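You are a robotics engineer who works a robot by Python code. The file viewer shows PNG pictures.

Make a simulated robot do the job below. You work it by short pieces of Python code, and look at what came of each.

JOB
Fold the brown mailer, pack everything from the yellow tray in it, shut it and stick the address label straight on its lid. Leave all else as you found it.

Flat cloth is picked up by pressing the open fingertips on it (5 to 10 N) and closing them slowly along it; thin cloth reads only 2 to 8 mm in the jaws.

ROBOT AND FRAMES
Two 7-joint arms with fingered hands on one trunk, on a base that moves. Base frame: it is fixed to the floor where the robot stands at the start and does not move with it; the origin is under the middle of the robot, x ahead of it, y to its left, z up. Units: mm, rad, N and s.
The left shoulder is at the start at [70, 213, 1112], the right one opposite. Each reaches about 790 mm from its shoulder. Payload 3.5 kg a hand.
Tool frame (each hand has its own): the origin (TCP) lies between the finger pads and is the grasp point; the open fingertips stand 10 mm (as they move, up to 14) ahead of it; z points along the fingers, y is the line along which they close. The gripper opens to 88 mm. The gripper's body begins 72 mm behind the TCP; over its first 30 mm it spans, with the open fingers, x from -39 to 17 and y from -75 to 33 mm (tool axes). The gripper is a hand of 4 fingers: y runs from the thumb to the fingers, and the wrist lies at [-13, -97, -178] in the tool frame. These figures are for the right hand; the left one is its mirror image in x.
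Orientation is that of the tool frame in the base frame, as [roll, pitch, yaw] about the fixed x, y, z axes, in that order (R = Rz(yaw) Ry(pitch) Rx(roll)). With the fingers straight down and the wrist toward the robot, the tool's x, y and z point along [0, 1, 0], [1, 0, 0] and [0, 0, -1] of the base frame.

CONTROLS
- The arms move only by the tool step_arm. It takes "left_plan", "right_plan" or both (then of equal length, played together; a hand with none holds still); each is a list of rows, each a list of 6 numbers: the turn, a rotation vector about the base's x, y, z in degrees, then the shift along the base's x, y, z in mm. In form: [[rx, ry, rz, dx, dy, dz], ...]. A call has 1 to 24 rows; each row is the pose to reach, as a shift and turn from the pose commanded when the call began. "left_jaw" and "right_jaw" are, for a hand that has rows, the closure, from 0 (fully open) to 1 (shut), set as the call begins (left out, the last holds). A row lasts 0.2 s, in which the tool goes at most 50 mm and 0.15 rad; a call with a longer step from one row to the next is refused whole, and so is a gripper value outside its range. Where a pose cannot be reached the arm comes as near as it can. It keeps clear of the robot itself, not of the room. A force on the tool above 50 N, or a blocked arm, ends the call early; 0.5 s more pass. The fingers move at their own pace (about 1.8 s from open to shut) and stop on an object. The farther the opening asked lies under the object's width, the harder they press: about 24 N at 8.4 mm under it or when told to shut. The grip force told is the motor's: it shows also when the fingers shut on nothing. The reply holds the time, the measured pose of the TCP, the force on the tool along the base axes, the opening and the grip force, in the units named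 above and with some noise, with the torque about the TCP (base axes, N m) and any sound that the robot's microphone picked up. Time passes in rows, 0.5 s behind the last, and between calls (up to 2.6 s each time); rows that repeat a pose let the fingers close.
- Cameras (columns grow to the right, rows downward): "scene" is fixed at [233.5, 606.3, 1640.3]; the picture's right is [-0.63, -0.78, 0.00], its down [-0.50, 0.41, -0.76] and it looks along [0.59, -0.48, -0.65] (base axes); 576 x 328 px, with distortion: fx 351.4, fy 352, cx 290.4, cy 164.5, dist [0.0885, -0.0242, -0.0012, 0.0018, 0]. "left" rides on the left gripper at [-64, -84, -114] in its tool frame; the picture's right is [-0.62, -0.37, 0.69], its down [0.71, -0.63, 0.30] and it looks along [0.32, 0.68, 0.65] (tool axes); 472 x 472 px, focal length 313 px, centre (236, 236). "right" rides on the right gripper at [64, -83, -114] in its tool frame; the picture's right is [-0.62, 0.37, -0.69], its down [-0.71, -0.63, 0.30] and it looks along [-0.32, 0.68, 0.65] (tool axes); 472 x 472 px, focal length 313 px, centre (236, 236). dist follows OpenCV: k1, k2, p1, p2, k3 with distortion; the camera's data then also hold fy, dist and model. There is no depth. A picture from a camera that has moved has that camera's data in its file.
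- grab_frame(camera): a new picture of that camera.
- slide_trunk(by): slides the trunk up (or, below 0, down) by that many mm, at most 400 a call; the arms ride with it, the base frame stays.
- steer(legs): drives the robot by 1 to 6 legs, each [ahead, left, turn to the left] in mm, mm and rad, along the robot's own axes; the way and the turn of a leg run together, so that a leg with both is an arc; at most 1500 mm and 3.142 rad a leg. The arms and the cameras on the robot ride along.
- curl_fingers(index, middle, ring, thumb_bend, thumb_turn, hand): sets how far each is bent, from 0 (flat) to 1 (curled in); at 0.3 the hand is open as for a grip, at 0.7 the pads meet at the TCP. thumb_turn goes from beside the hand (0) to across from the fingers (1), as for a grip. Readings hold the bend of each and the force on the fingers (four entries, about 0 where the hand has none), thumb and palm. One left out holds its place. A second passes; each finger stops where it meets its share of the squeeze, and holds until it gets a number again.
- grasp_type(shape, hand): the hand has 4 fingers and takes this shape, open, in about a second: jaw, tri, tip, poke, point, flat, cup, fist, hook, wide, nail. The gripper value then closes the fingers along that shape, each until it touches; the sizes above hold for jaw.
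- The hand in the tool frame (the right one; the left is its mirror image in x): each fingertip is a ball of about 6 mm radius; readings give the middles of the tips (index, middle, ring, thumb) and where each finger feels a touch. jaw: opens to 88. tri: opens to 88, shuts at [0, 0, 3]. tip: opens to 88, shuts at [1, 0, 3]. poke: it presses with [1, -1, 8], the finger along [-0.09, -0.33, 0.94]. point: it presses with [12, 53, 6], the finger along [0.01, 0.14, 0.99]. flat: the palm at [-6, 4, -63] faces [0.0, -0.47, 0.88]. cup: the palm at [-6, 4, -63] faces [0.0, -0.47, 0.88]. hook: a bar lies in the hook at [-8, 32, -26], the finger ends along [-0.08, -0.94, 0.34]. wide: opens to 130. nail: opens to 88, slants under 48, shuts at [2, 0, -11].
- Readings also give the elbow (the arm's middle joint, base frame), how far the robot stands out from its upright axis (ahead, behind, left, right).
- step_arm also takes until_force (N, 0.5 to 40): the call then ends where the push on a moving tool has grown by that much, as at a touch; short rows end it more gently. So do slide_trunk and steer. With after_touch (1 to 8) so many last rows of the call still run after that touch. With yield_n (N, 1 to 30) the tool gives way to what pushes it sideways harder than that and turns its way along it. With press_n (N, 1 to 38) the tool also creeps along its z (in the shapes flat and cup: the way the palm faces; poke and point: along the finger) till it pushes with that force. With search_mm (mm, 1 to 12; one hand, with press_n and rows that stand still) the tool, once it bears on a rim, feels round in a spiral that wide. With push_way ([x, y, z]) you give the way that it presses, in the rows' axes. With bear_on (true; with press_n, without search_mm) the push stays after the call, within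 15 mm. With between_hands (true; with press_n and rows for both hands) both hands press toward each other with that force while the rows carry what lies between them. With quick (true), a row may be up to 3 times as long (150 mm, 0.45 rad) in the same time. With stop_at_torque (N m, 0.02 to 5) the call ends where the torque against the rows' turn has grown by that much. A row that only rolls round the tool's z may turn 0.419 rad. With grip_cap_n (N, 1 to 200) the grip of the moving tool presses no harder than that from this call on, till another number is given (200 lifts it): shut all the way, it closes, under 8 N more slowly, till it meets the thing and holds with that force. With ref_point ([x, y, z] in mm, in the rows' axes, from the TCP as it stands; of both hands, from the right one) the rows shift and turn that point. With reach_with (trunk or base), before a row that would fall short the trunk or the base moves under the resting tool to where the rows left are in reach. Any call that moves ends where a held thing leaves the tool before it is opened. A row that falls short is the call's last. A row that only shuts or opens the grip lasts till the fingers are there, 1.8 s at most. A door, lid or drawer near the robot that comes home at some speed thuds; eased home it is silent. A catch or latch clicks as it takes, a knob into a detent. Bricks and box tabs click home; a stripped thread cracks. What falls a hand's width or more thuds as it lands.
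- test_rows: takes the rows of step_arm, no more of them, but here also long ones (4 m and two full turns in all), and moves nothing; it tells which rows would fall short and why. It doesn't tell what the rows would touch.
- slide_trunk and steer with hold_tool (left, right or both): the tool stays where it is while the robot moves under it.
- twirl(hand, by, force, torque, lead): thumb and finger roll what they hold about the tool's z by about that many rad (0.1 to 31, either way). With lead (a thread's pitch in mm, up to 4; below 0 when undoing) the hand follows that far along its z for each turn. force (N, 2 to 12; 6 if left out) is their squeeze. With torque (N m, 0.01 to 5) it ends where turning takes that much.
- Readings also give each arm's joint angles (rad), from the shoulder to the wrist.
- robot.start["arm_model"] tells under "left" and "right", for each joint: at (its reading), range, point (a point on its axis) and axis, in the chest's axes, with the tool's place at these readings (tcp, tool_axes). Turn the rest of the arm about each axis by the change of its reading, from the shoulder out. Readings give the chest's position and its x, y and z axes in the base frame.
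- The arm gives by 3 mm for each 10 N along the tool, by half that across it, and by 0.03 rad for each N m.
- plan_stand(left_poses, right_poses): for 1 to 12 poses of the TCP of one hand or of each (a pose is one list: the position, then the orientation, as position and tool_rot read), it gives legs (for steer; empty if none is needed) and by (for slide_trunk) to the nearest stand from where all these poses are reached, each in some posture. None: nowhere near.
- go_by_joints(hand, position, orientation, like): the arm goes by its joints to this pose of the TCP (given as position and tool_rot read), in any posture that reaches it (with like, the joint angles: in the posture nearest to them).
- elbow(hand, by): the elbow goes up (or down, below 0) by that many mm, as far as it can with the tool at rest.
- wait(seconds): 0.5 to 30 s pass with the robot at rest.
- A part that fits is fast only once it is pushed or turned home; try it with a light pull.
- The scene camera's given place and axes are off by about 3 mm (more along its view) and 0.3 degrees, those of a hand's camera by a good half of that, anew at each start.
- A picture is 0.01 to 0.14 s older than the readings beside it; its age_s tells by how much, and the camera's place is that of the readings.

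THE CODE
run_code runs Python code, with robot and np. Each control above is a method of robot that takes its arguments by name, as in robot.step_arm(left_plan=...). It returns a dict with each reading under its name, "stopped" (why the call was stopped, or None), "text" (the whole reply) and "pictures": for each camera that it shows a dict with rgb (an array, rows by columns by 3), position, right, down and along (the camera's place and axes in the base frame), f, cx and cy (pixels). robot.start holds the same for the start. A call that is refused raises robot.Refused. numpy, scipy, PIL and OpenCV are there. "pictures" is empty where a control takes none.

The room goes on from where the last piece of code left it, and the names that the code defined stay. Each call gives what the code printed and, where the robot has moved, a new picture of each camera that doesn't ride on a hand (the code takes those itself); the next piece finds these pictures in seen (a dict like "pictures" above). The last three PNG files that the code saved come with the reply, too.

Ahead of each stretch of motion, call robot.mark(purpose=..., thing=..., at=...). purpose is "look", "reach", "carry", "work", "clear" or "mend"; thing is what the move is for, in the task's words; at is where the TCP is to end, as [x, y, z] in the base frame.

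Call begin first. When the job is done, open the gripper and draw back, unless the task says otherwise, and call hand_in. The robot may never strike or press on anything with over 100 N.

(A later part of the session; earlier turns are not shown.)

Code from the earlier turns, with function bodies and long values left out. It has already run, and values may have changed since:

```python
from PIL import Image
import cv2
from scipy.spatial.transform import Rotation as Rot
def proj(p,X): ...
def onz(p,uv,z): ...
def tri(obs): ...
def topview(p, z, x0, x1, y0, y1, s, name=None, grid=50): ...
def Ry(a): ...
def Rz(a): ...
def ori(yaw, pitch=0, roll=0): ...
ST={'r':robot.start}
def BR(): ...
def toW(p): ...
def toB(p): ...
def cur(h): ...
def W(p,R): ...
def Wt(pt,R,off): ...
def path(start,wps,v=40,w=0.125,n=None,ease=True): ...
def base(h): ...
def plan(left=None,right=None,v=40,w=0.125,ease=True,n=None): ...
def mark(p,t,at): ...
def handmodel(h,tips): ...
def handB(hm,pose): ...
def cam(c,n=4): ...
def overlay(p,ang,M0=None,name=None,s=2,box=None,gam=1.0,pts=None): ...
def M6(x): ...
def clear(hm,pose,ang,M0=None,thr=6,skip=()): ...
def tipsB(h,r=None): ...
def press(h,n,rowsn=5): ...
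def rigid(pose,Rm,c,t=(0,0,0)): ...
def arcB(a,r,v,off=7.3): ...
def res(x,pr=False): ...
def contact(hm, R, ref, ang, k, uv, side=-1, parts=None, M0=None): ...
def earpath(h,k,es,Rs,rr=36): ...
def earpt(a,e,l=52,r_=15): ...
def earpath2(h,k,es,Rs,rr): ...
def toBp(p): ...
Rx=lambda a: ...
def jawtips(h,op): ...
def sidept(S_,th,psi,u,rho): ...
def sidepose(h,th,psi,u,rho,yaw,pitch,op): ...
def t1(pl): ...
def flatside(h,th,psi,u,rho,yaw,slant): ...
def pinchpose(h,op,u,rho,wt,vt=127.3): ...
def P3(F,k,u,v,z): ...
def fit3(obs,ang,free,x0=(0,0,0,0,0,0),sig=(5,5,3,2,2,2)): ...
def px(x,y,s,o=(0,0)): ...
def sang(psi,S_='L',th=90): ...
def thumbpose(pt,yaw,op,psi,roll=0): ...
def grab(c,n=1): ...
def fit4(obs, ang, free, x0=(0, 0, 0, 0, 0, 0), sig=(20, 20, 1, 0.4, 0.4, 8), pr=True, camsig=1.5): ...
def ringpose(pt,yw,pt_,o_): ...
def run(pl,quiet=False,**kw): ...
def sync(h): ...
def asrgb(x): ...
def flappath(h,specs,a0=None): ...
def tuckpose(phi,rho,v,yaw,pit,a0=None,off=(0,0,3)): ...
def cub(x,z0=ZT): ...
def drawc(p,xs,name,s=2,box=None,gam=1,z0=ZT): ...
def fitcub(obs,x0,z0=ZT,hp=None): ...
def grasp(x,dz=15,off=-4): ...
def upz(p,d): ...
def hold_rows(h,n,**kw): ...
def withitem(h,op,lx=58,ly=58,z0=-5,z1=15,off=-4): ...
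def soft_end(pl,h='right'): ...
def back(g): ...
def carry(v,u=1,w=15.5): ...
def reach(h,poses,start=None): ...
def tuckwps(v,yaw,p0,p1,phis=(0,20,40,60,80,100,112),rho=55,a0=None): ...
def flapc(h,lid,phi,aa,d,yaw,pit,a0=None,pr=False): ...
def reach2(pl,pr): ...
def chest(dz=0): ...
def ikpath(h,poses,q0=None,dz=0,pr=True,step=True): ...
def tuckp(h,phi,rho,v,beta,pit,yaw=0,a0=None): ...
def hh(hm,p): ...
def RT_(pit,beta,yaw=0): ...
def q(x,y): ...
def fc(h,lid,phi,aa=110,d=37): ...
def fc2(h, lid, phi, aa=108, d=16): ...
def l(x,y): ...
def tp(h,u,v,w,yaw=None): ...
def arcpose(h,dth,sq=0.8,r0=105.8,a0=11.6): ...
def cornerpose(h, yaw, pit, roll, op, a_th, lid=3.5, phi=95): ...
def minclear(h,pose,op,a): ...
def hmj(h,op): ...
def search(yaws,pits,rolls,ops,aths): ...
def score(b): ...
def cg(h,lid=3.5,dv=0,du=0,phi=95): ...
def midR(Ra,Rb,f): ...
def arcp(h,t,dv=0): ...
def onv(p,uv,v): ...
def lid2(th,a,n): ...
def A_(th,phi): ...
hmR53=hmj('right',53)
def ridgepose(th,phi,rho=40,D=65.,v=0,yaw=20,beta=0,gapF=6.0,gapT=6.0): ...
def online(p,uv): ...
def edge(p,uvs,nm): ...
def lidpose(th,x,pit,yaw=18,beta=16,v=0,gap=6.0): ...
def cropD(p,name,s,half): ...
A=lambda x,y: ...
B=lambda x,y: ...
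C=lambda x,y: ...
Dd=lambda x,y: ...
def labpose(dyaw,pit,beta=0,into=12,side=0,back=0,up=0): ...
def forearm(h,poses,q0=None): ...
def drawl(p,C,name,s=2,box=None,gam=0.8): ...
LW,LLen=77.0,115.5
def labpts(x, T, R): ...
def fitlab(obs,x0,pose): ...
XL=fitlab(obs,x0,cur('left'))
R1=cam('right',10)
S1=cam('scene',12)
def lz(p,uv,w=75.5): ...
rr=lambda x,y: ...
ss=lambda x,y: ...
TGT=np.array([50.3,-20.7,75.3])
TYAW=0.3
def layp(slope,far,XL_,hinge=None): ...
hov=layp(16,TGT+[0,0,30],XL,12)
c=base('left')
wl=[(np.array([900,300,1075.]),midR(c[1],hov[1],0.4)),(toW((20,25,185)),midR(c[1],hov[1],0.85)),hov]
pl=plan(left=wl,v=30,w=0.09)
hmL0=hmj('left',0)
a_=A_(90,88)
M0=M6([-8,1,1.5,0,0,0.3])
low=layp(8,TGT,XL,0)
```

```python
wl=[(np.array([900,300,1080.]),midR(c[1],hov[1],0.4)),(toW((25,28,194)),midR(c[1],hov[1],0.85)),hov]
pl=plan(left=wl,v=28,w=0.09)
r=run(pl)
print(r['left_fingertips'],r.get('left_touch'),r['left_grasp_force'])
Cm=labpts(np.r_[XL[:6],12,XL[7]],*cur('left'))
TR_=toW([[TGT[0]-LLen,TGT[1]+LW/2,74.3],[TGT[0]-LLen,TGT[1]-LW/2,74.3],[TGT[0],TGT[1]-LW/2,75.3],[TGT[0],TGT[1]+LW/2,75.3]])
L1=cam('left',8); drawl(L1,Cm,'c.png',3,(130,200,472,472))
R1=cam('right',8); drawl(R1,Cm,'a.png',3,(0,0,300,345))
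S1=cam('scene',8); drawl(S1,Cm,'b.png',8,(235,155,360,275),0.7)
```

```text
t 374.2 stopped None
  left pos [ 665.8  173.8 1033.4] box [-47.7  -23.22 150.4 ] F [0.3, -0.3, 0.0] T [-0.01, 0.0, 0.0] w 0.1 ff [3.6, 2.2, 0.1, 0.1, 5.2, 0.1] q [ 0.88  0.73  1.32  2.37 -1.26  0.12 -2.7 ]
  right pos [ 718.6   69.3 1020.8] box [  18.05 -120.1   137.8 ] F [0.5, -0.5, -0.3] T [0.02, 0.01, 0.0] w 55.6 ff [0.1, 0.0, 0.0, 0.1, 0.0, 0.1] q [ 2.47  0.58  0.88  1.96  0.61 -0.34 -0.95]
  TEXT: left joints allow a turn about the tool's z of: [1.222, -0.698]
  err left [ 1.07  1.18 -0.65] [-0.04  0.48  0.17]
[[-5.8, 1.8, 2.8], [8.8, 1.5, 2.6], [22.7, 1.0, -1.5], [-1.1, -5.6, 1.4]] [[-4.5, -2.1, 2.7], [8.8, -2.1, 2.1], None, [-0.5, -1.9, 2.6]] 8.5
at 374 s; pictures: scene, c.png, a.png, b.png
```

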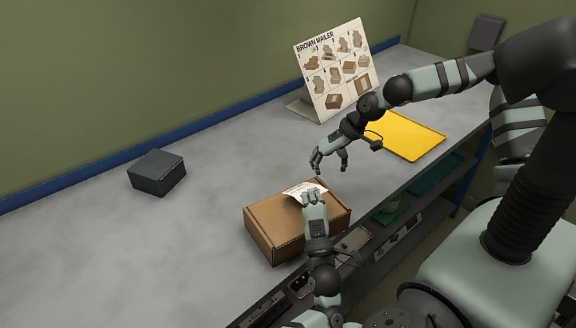

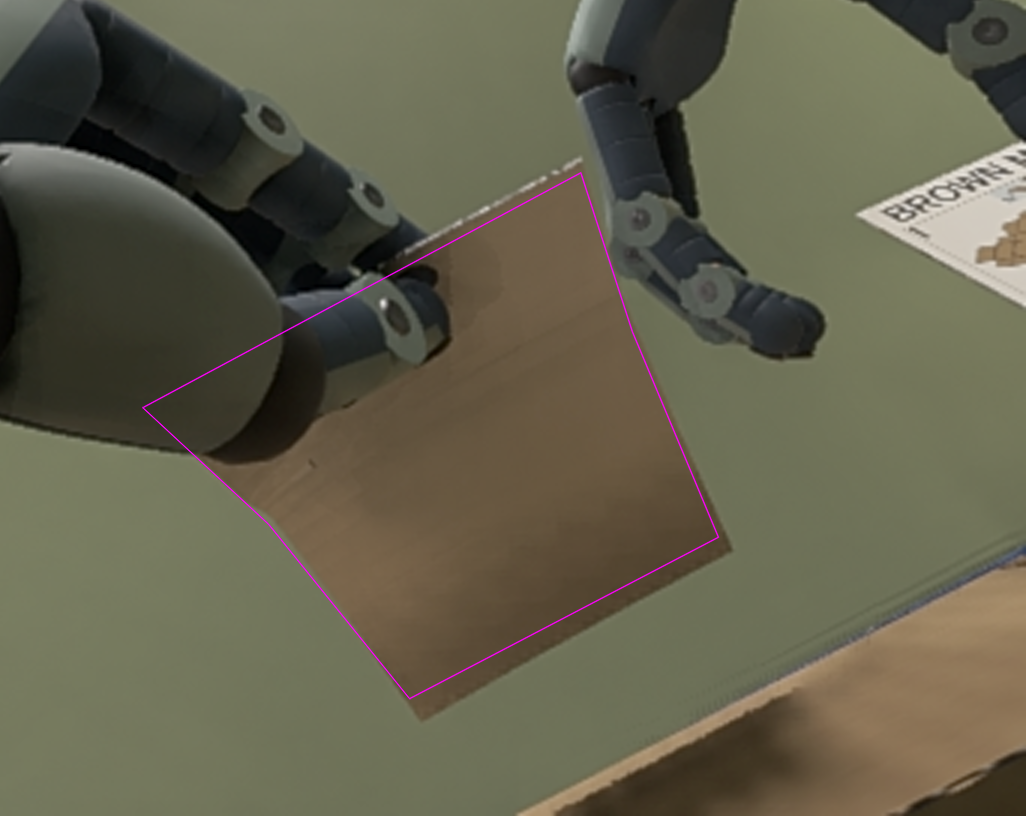

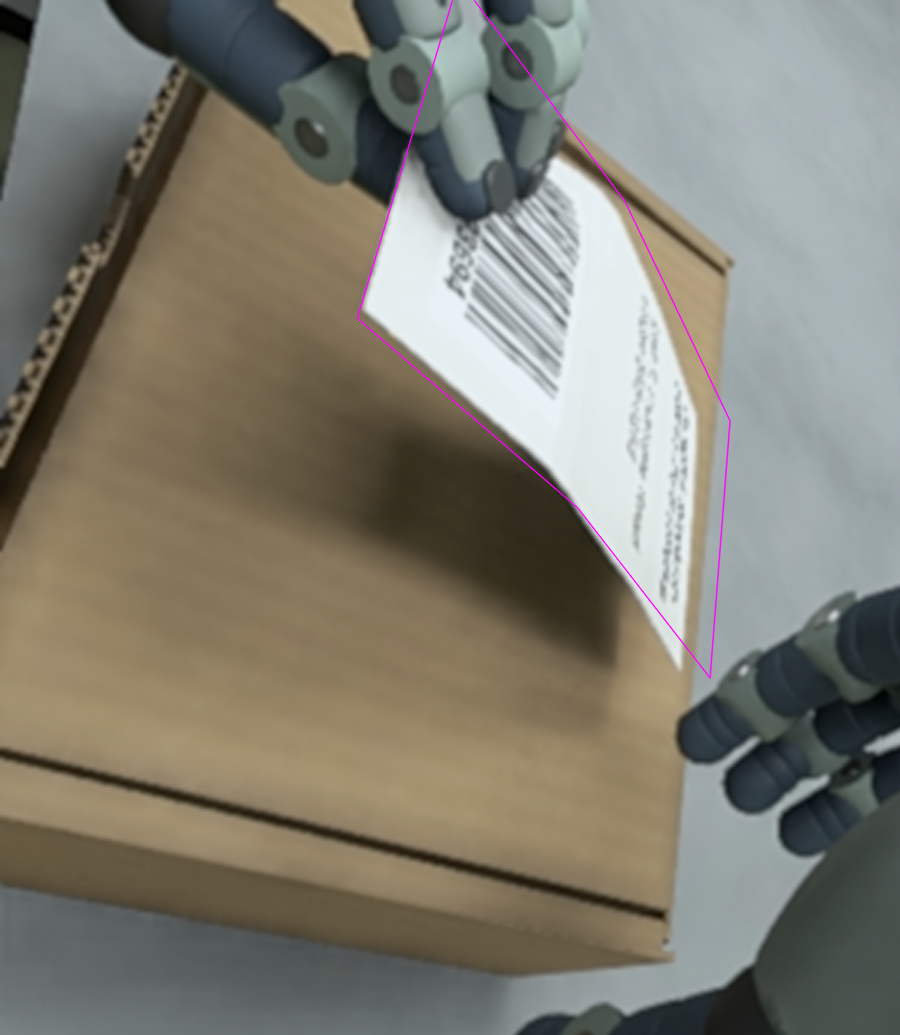

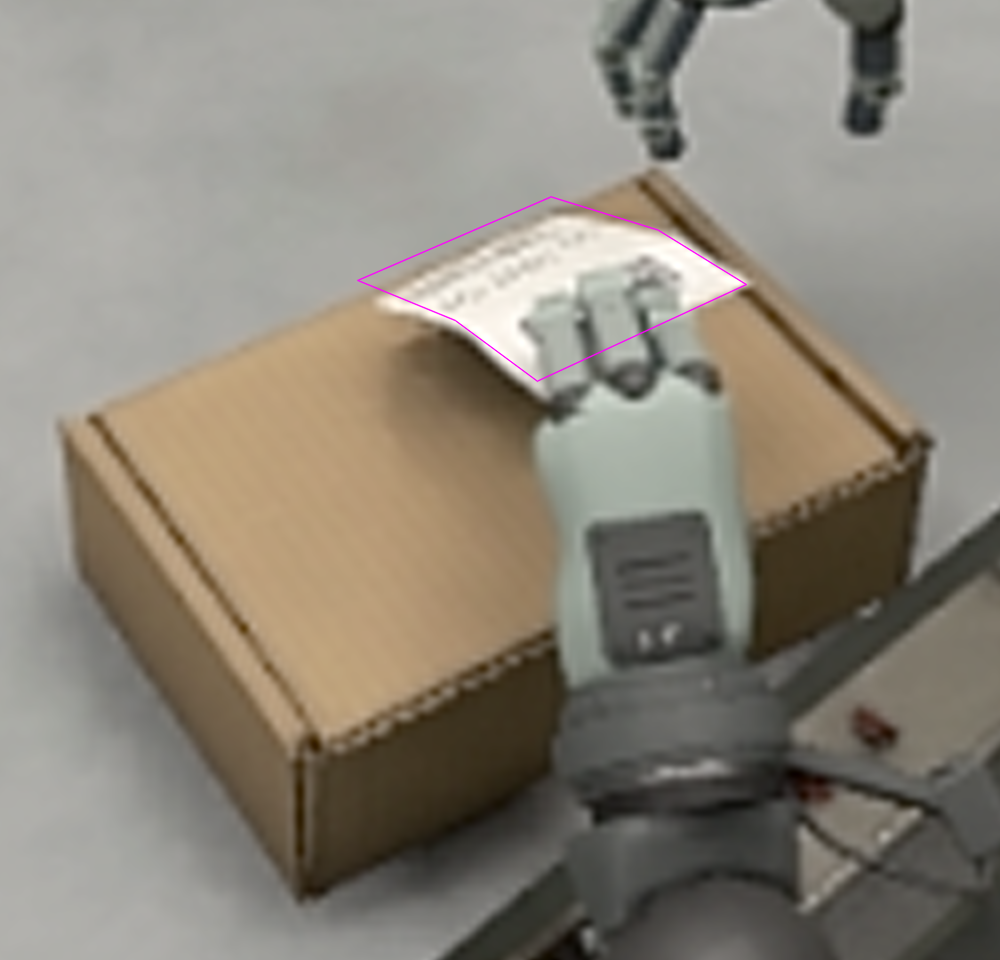

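```python
LLc=lambda x,y:(L1,px(x,y,3,(130,200))); RRc=lambda x,y:(R1,px(x,y,3)); SSc=lambda x,y:(S1,px(x,y,8,(235,155)))
PP_={'nr':[LLc(581,160),RRc(363,309),SSc(749,279)],'fr':[LLc(733,549),RRc(681,670),SSc(566,214)],'fl':[LLc(421,721),RRc(696,408),SSc(375,298)],'h1r':[LLc(622,290),RRc(551,468),SSc(668,225)],'h1l':[LLc(268,515),RRc(616,207)]}
Q={}
for k,o in PP_.items():
    X,e=tri(o); Q[k]=toB(X); print(k,Q[k].round(1),np.round(e,1))
w_=Q['fl']-Q['fr']; print('far edge len',np.linalg.norm(w_).round(1),'yaw',np.degrees(np.arctan2(-w_[0],w_[1])).round(1),'roll',np.degrees(np.arcsin(w_[2]/np.linalg.norm(w_))).round(1))
e_=Q['fr']-Q['nr']; print('right edge yaw',np.degrees(np.arctan2(e_[1],e_[0])).round(1),np.linalg.norm(Q['h1r']-Q['nr']).round(1),np.linalg.norm(Q['fr']-Q['h1r']).round(1))
```

```text
nr [-54.1 -59.4 151.9] [0.5 0.6 0.1]
fr [ 44.  -58.5 101.1] [0.8 0.9 0.8]
fl [ 42.   17.6 100.3] [1.8 1.7 1.2]
h1r [-16.1 -58.6 142.3] [1.3 1.8 2.1]
h1l [-11.1  16.9 136.4] [1.1 1.1]
far edge len 76.1 yaw 1.5 roll -0.6
right edge yaw 0.5 39.3 72.9
at 374 s; pictures: none, as the robot has not moved
```

```python
c=base('left'); NE=toW((-54.3,-20.9,151.6))   # middle of the near edge now
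def mv(du,dw,dpit,dyaw=-0.5):
    return rigid(c,BR()@Rz(dyaw)@Ry(dpit)@BR().T,NE,BR()@np.array([du,0.6,dw]))
wl=[mv(6.5,-25,0),mv(2.5,-34,4),mv(-3.3,-43.5,9.5)]
tipsL=np.array(ST['r']['left_fingertips']); hmLp=handmodel('left',tipsL)
for p in wl: print(toB(p[0]).round(1),clear(hmLp,p,a_,M0,thr=15))
pl_=path(c,wl,v=7,w=0.04); n=len(pl_)
RPRESS=Wt((33,-22,75.5+5.5),ori(62,-4),(-9,33,3.2))
pr_=path(base('right'),[(RPRESS[0]+BR()@np.array([3,-25,42]),RPRESS[1]),(RPRESS[0]+[0,0,20],RPRESS[1])],n=n)
def hh2(pL,pR):
    A1=handB(hmLp,pL);B1=handB(hmR53,pR); D=np.linalg.norm(A1[:,None]-B1[None],axis=2)-hmLp[1][:,None]-hmR53[1][None]; i,j=np.unravel_index(D.argmin(),D.shape); return '%.0f %s-%s'%(D.min(),hmLp[2][i],hmR53[2][j])
print([hh2(a,b) for a,b in zip(pl_,pr_)],hh2(wl[-1],RPRESS))
pl={'left':pl_,'right':pr_}; tt=t1(pl); print(tt, forearm('left',[c]+wl))
```

```text
[-42.3 -23.9 126. ] []
[-46.4 -23.9 116.7] ['front:thumb1 14@(-175,-17)', 'lid:thumb1 12@(305,-17)', 'tuck:thumb1 13@(278,-17)']
[-52.3 -23.8 106.6] ['front:thumb1 7@(-169,-17)', 'lid:thumb 9@(307,-18)', 'tuck:thumb1 10@(284,-17)']
['74 index-index1', '68 index-index', '63 index-index', '59 index-index', '55 middle-index', '53 middle-index', '52 middle-index', '52 middle-index', '51 index-thumb', '50 index-thumb'] 42 index-thumb1
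(10, 'every row is in reach') [(48, 75, 0.15), (37, 50, 0.24), (44, 53, 0.2), (53, 60, 0.15)]
at 374 s; pictures: scene
```

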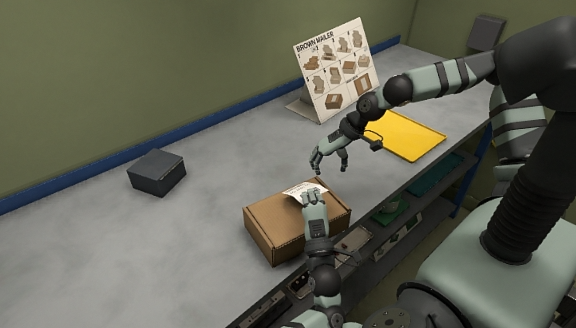

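```python
import inspect
print(type(pl), {k:len(v) for k,v in pl.items()} if isinstance(pl,dict) else len(pl))
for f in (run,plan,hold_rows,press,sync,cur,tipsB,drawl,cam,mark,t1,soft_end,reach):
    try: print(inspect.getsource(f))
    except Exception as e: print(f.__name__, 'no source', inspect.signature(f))
print(RPRESS, TGT, TYAW, TR_)
print(base('left')); print(base('right'))
```

```text
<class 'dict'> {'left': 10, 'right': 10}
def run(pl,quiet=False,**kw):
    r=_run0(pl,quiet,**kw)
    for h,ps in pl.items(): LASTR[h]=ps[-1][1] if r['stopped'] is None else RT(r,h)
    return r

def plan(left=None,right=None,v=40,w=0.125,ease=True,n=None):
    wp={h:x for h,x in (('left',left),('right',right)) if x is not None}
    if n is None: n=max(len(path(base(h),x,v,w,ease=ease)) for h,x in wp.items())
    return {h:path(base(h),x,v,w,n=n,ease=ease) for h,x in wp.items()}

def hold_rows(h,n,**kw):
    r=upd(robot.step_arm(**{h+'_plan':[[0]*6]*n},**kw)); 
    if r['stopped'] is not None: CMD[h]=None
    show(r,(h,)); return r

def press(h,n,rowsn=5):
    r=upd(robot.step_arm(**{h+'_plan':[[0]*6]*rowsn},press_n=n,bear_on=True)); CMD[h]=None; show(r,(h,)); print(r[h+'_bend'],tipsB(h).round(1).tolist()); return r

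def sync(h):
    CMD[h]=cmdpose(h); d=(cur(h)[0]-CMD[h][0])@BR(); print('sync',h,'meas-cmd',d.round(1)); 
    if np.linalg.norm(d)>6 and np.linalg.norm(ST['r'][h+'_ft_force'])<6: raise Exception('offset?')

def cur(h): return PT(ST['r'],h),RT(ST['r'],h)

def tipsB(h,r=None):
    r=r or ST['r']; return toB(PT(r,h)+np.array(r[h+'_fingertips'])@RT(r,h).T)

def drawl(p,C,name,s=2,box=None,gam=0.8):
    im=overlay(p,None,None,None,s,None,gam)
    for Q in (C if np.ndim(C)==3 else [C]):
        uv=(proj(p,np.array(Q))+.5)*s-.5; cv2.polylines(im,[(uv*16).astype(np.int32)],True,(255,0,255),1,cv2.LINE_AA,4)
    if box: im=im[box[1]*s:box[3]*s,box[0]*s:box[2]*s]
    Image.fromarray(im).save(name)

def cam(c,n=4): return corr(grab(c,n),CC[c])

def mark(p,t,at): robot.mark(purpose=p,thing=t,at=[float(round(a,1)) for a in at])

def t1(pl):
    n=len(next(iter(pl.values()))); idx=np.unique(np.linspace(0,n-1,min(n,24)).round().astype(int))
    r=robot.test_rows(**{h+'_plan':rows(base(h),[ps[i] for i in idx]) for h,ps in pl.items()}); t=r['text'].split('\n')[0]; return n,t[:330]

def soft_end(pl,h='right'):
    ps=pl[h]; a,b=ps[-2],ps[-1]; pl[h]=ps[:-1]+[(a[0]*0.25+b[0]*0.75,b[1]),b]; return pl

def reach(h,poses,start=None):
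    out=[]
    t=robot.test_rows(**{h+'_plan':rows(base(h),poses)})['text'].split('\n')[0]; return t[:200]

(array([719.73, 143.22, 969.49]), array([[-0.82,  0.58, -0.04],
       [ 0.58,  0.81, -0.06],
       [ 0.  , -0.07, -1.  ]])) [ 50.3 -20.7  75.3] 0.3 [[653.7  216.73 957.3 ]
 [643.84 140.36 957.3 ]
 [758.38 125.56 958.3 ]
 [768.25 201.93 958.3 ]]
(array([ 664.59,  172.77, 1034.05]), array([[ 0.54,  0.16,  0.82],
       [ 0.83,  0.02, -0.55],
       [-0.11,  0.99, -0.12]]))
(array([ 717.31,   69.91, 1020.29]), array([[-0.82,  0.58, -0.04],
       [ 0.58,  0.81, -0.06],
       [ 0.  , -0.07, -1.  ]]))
at 374 s; pictures: none, as the robot has not moved
```

```python
for h in pl:
    print(h)
    for p,R in pl[h]:
        print(toB(p).round(1), (BR().T@R)[:,2].round(2), (BR().T@R)[:,1].round(2))
print(t1(pl))
ps=cam('scene'); pr=cam('right'); pL=cam('left')
drawl(ps,TR_,'a.png',s=8,box=(235,155,360,275))
drawl(pr,TR_,'b.png',s=2)
drawl(pL,TR_,'c.png',s=2)
```

```text
left
[-47.5 -24.3 147.8] [ 0.89 -0.44 -0.12] [0.16 0.04 0.99]
[-45.5 -24.2 141.9] [ 0.89 -0.45 -0.12] [0.16 0.04 0.99]
[-43.8 -24.  135.9] [ 0.89 -0.45 -0.12] [0.16 0.04 0.99]
[-42.6 -23.9 129.7] [ 0.88 -0.45 -0.12] [0.16 0.04 0.99]
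[-42.6 -23.9 123.5] [ 0.88 -0.45 -0.13] [0.17 0.04 0.99]
[-44.7 -23.9 119.3] [ 0.88 -0.45 -0.16] [0.2  0.04 0.98]
[-46.9 -23.9 115.7] [ 0.87 -0.45 -0.19] [0.24 0.04 0.97]
[-49.  -23.9 111.7] [ 0.86 -0.45 -0.22] [0.27 0.04 0.96]
[-51.2 -23.8 108.1] [ 0.86 -0.45 -0.25] [0.3  0.04 0.95]
[-52.3 -23.8 106.6] [ 0.85 -0.45 -0.27] [0.32 0.04 0.95]
right
[  16.3 -114.6  137.2] [-0.03 -0.06 -1.  ] [ 0.47  0.88 -0.07]
[  15.7 -105.4  136.5] [-0.03 -0.06 -1.  ] [ 0.47  0.88 -0.07]
[ 15.  -96.3 135.1] [-0.03 -0.06 -1.  ] [ 0.47  0.88 -0.07]
[ 14.3 -87.3 133.2] [-0.03 -0.06 -1.  ] [ 0.47  0.88 -0.07]
[ 13.4 -78.5 130.7] [-0.03 -0.06 -1.  ] [ 0.47  0.88 -0.07]
[ 12.5 -69.8 127.8] [-0.03 -0.06 -1.  ] [ 0.47  0.88 -0.07]
[ 11.6 -62.  122.9] [-0.03 -0.06 -1.  ] [ 0.47  0.88 -0.07]
[ 10.8 -55.2 116.7] [-0.03 -0.06 -1.  ] [ 0.47  0.88 -0.07]
[ 10.  -49.2 109.8] [-0.03 -0.06 -1.  ] [ 0.47  0.88 -0.07]
[  9.7 -46.6 106.5] [-0.03 -0.06 -1.  ] [ 0.47  0.88 -0.07]
(10, 'every row is in reach')
at 374 s; pictures: scene, a.png, b.png, c.png
```

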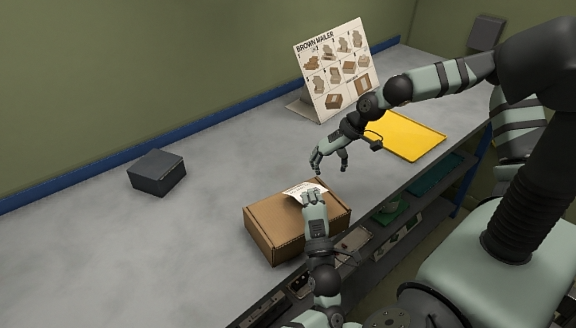

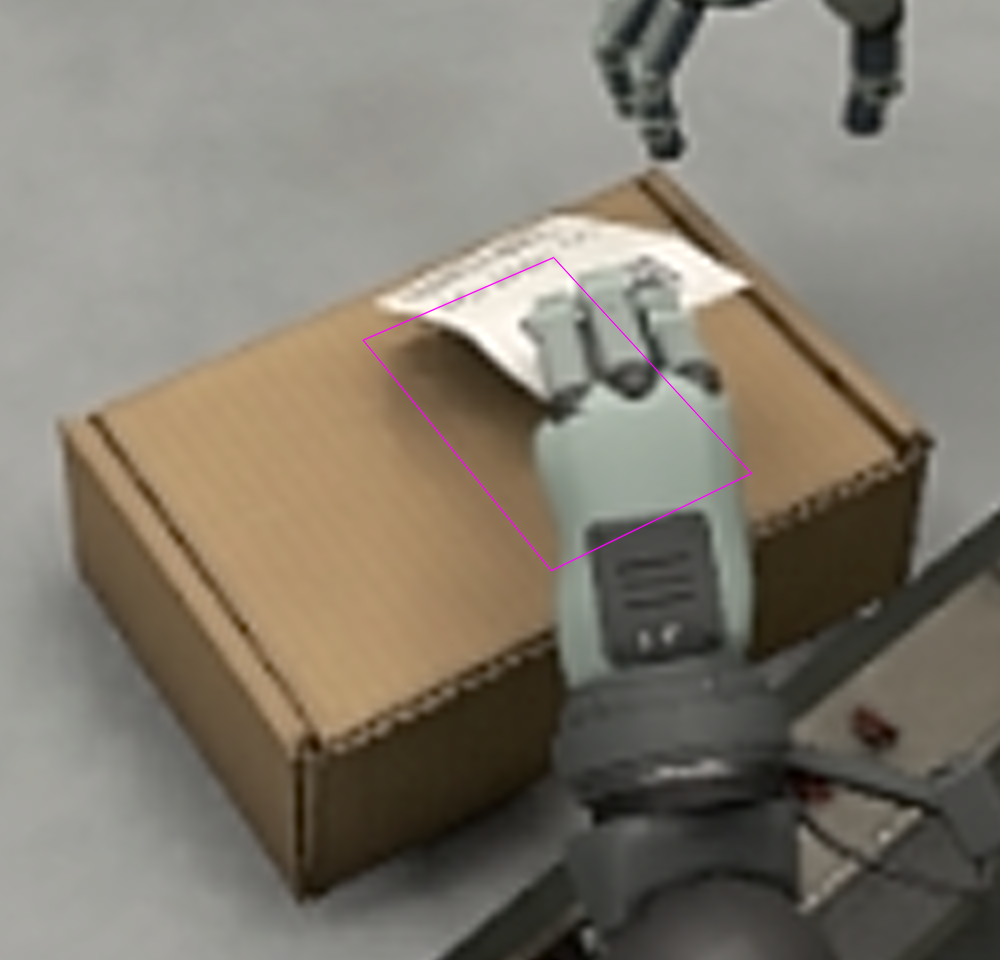

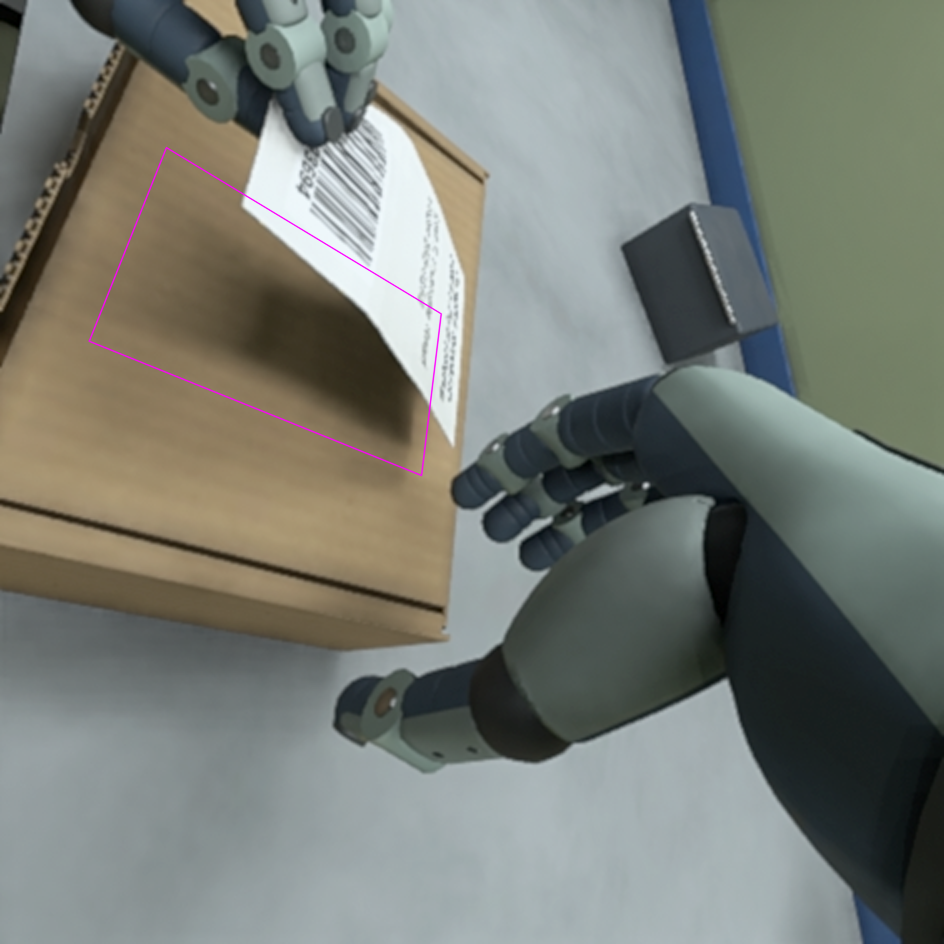

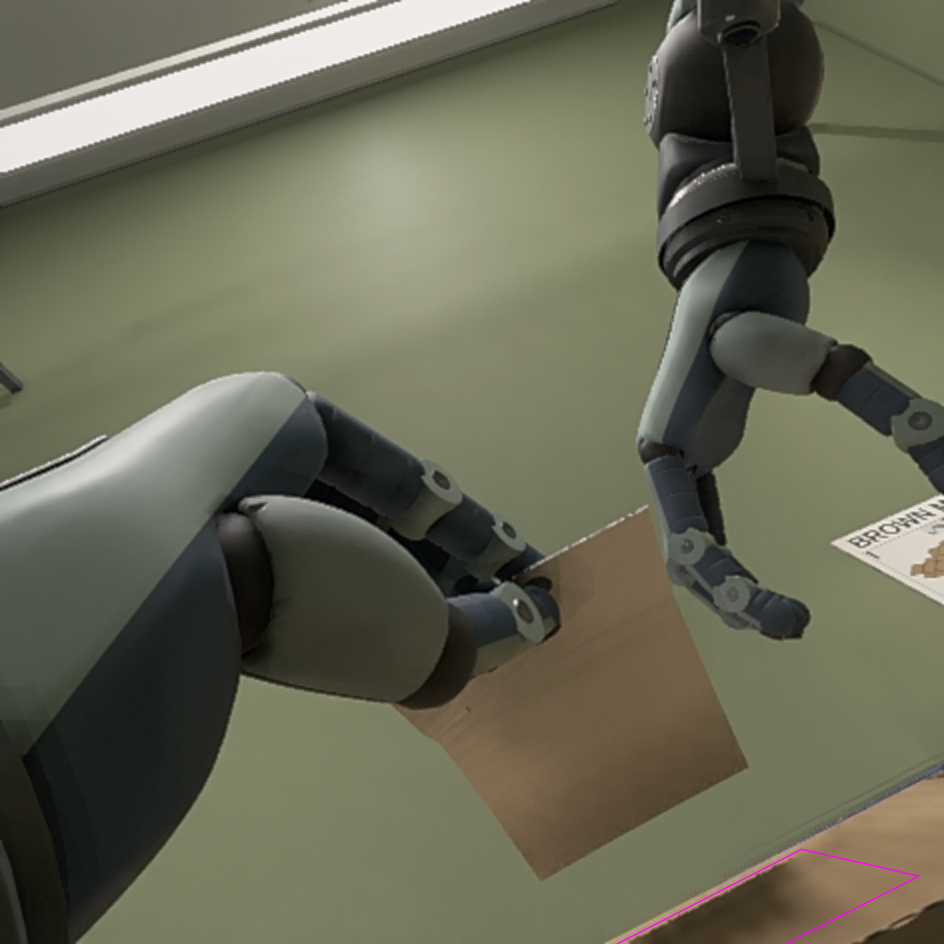

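```python
mark('carry','address label onto the lid',pl['left'][-1][0])
r=run(pl)
ps=cam('scene'); pr=cam('right'); pL=cam('left')
drawl(ps,TR_,'a.png',s=8,box=(235,155,360,275))
drawl(pr,TR_,'b.png',s=2)
drawl(pL,TR_,'c.png',s=2)
print(tipsB('left').round(1),tipsB('right').round(1))
```

```text
t 376.6 stopped None
  left pos [661.5 174.  989.4] box [-51.99 -23.58 106.4 ] F [-0.8, 0.1, 0.1] T [0.03, -0.01, -0.02] w 0.1 ff [3.8, 2.2, 0.0, 0.1, 5.2, 0.1] q [ 0.84  0.75  1.27  2.38 -1.26  0.2  -2.65]
  right pos [718.5 143.7 990. ] box [  8.42 -46.32 107.  ] F [0.0, 0.3, -0.6] T [0.0, 0.02, -0.02] w 55.6 ff [0.1, 0.0, 0.0, 0.0, 0.0, 0.0] q [ 2.36  0.37  0.94  1.89  0.56 -0.23 -0.81]
  TEXT: left joints allow a turn about the tool's z of: [1.396, -0.524] | right joints allow a turn about the tool's z of: [1.571, -2.793]
  err left [ 0.28  0.27 -0.24] [ 0.01  0.07 -0.2 ]
  err right [-1.28  0.32  0.51] [-0.14 -0.32 -0.02]
[[-51.5 -29.9 108.4]
 [-45.6 -16.9 105.6]
 [-43.4  -2.6 103.7]
 [-53.1 -25.4 100.9]] [[ 18.9 -16.2 101.7]
 [ 31.6 -21.6 101.6]
 [ 45.2 -28.6 104.2]
 [ -7.6 -76.  106.2]]
at 377 s; pictures: scene, a.png, b.png, c.png
```

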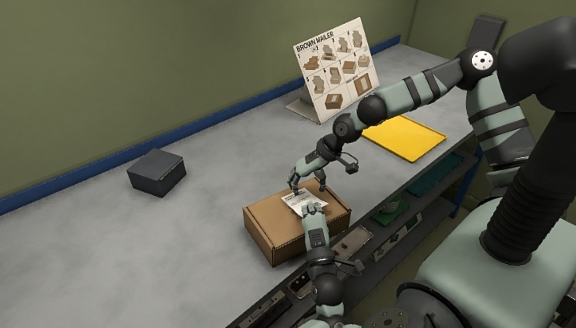

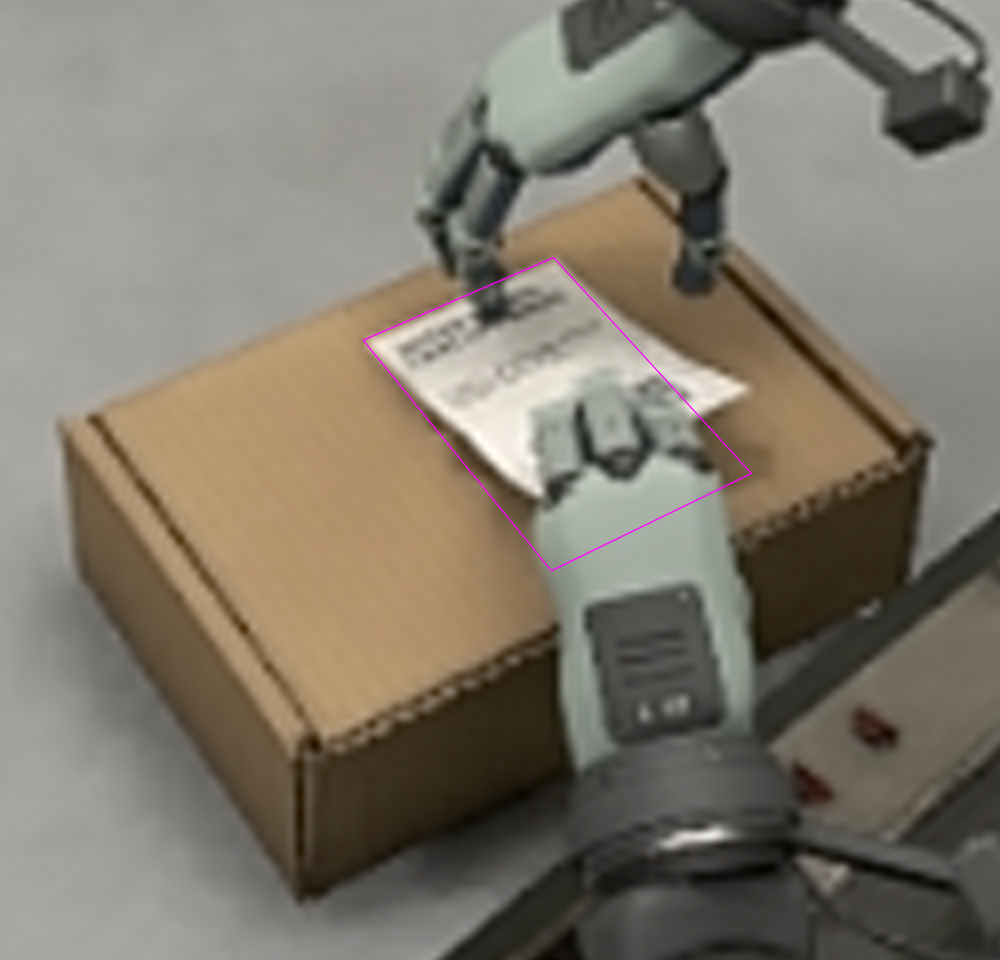

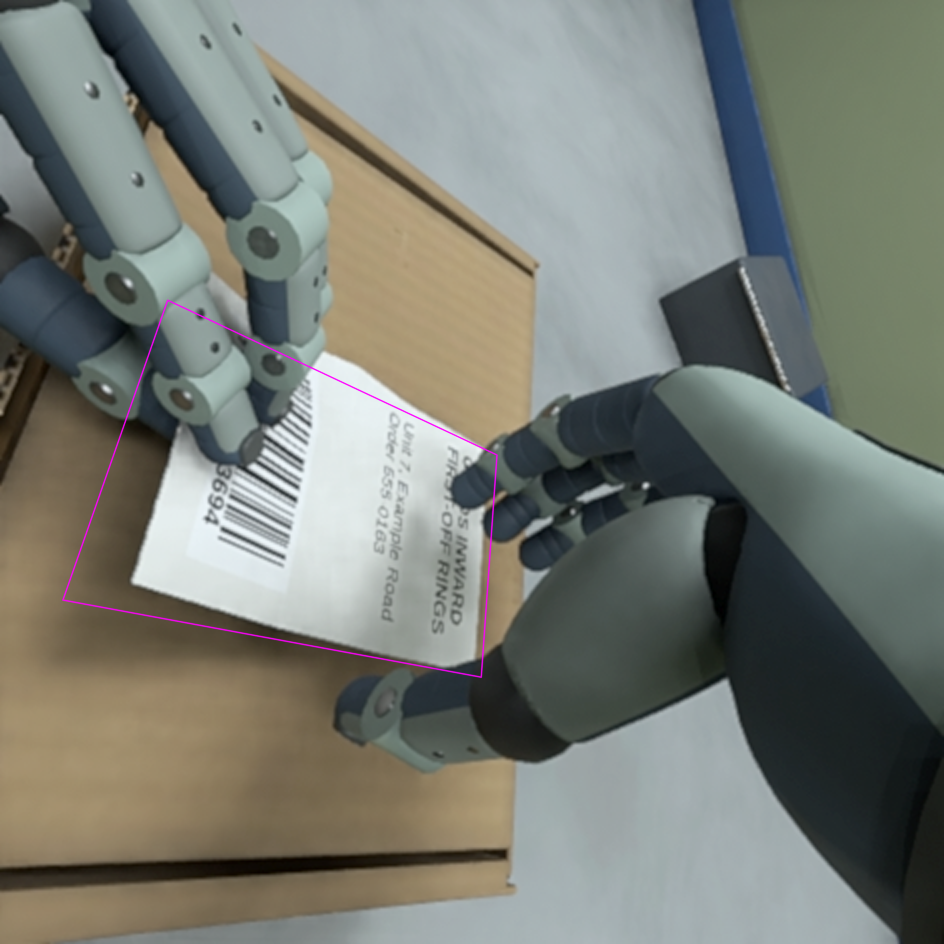

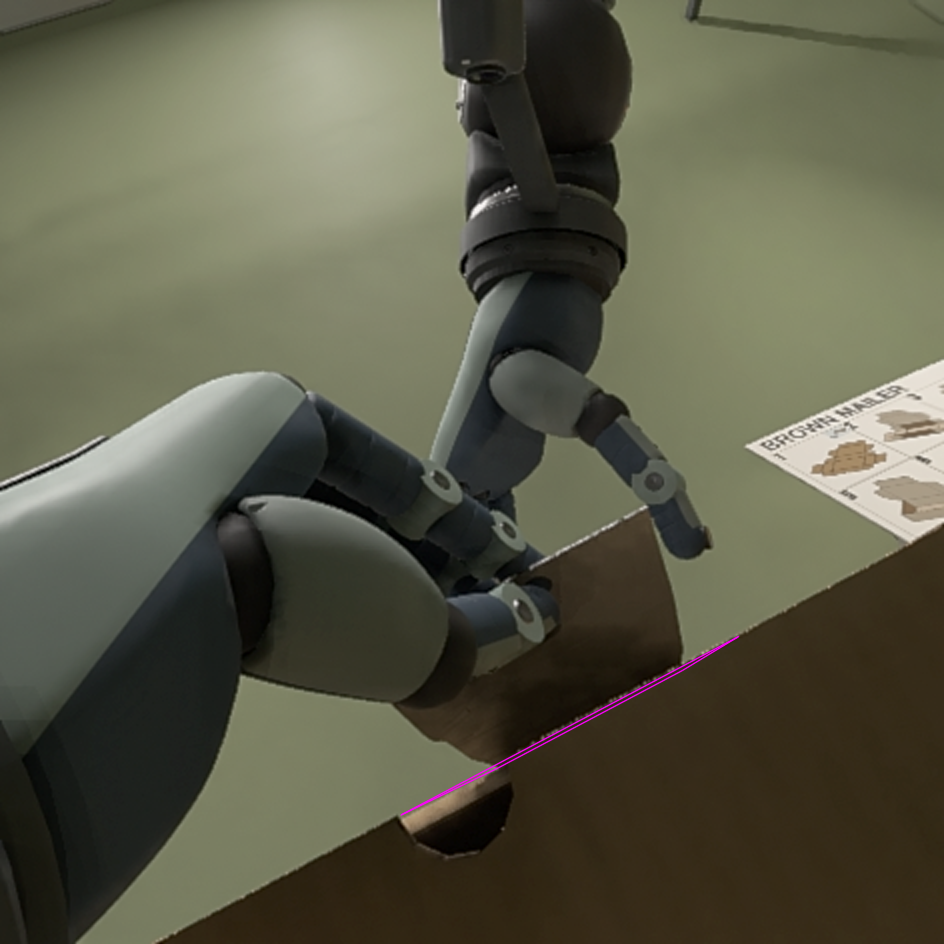

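```python
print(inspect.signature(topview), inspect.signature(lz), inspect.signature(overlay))
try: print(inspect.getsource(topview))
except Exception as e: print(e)
pr=cam('right',8); ps=cam('scene',8)
def tv(p,w,ur=(-110,90),vr=(-130,130),s=4,gam=0.8):
    us=np.arange(ur[1],ur[0],-1/s); vs=np.arange(vr[1],vr[0],-1/s)
    U,V=np.meshgrid(us,vs,indexing='ij')
    P=toW(np.stack([U.ravel(),V.ravel(),np.full(U.size,w)],1))
    uv=proj(p,P).reshape(U.shape+(2,)).astype(np.float32)
    im=cv2.remap(p['rgb'].astype(np.float32),uv[...,0],uv[...,1],cv2.INTER_CUBIC)
    im=(255*np.clip(im/255,0,1)**gam).astype(np.uint8)
    return im,us,vs
im,us,vs=tv(pr,75.6); Image.fromarray(im).save('a.png')
im2,_,_=tv(ps,75.6); Image.fromarray(im2).save('b.png')
```

```text
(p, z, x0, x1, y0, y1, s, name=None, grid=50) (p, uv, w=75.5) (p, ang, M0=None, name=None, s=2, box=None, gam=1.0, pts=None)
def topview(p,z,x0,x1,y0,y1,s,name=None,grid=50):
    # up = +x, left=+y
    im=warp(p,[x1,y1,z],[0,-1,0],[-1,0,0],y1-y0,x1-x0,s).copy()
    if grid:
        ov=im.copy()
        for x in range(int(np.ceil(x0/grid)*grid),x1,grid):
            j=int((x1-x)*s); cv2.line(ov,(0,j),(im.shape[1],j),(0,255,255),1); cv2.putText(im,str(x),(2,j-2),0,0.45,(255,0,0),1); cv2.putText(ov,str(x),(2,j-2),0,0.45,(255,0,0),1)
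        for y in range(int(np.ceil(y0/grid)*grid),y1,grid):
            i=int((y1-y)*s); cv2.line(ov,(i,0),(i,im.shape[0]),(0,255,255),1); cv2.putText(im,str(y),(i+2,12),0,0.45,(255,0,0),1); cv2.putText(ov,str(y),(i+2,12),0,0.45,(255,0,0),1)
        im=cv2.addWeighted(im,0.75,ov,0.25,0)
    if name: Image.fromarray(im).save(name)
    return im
at 377 s; pictures: a.png, b.png
```

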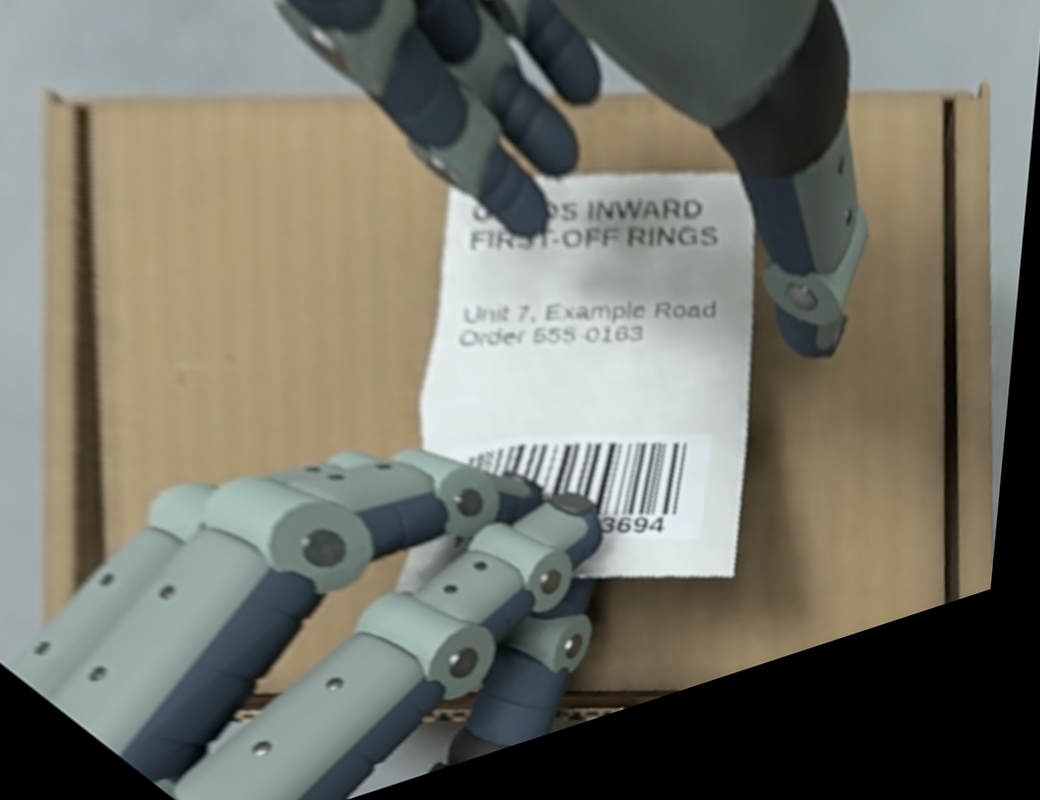

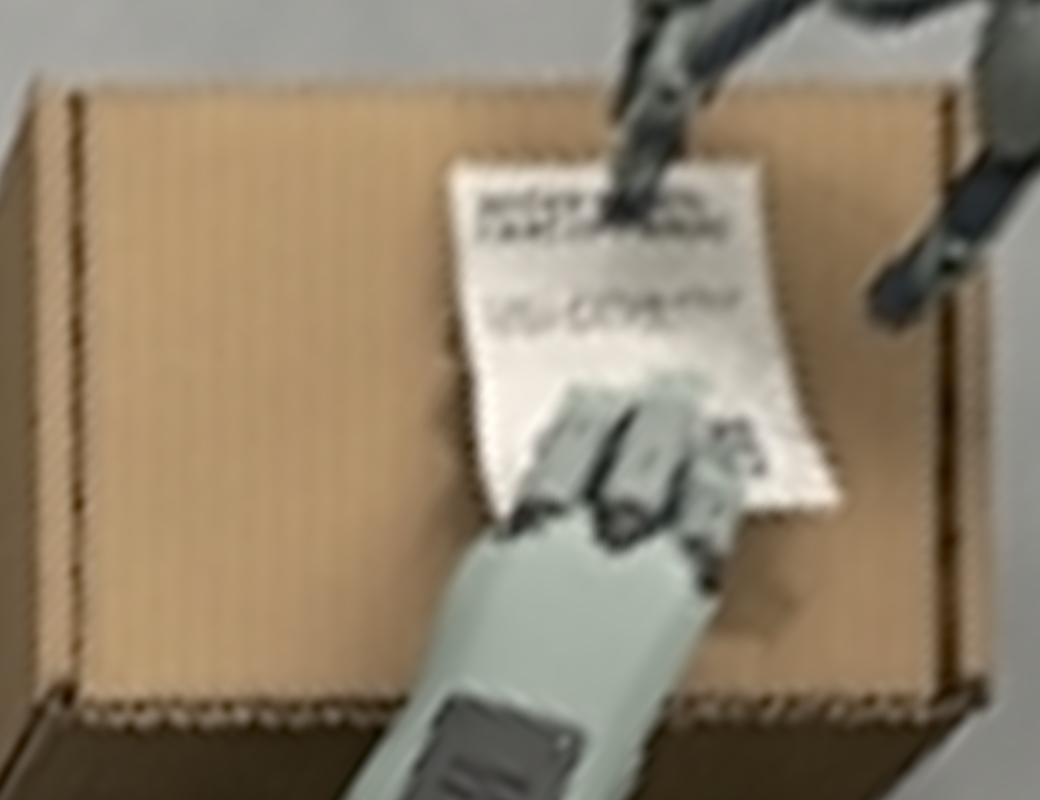

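```python
p0,R0=base('right')
mark('work','press the address label onto the lid',p0+[0,0,-22])
dz=[5,10,15,18,20,21.5,23,24,25,26]
plR={'right':[(p0+np.array([1.0*min(1,d/15),0,-d]),R0) for d in dz]}
r=run(plR,until_force=5)
print(r['text'][:600])
print(tipsB('right').round(1))
pr=cam('right',6); ps=cam('scene',6); pL=cam('left',4)
im,us,vs=tv(pr,75.4); Image.fromarray(im).save('a.png')
drawl(ps,TR_,'b.png',s=8,box=(235,155,360,275))
drawl(pL,TR_,'c.png',s=2)
```

```text
t 378.9 stopped stopped in row 9 (right hand): the force on the tool changed by as much as was asked; the commanded pose now lies on the row's line, as far along as the tool got
  left pos [661.4 173.7 989.6] box [-52.05 -23.89 106.6 ] F [0.5, 0.4, 0.3] T [-0.03, -0.01, 0.02] w 0.1 ff [3.7, 2.3, 0.0, 0.0, 5.5, 0.0] q [ 0.84  0.75  1.27  2.37 -1.26  0.2  -2.65]
  right pos [720.7 144.3 969.9] box [ 10.53 -45.44  86.9 ] F [-1.1, 0.0, 1.9] T [0.0, -0.06, 0.05] w 55.2 ff [0.0, 1.5, 0.0, 0.0, 0.0, 0.1] q [ 2.31  0.36  0.91  1.9   0.53 -0.17 -0.83]
  TEXT: right joints allow a turn about the tool's z of: [1.571, -2.793] | stopped in row 9 (right hand): the force on the tool changed by as much as was asked; the commanded pose now lies on the row's line, as far along as the tool got
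  err right [-0.17  1.07  6.41] [ 0.26 -0.54 -0.08]
clock: 378.9
left_position: [661.4, 173.7, 989.6]
left_tool_rot: [1.848, 0.179, 1.001]
left_ft_force: [0.5, 0.4, 0.3]
left_wrist_torque: [-0.03, -0.01, 0.02]
left_gripper_width: 0.1
left_grasp_force: 7.8
left_shape: jaw
left_bend: [0.71, 0.71, 0.72, 0.69, 1.0]
left_finger forces: [3.7, 2.3, 0.0, 0.0, 5.5, 0.0]
left_fingertips: [[-5.8, 1.8, 2.8], [8.8, 1.5, 2.6], [22.7, 1.0, -1.5], [-1.1, -5.6, 1.4]]
left_touch: [[-5.2, -1.7, 3.4], [8.8, -2.3, 1.8], -, [-0.3, -1.8, 2.7]]
left_joint angles: [0.843, 0.749, 1.274, 2.374, -1.258, 0.195, -2.653]
left_elbow: [454.8, 536.3, 952.9]
right_position: [720
[[ 20.7 -14.9  82.5]
 [ 33.4 -22.6  82.4]
 [ 47.3 -27.8  84.3]
 [ -5.5 -75.1  85.8]]
at 379 s; pictures: scene, a.png, b.png, c.png
```

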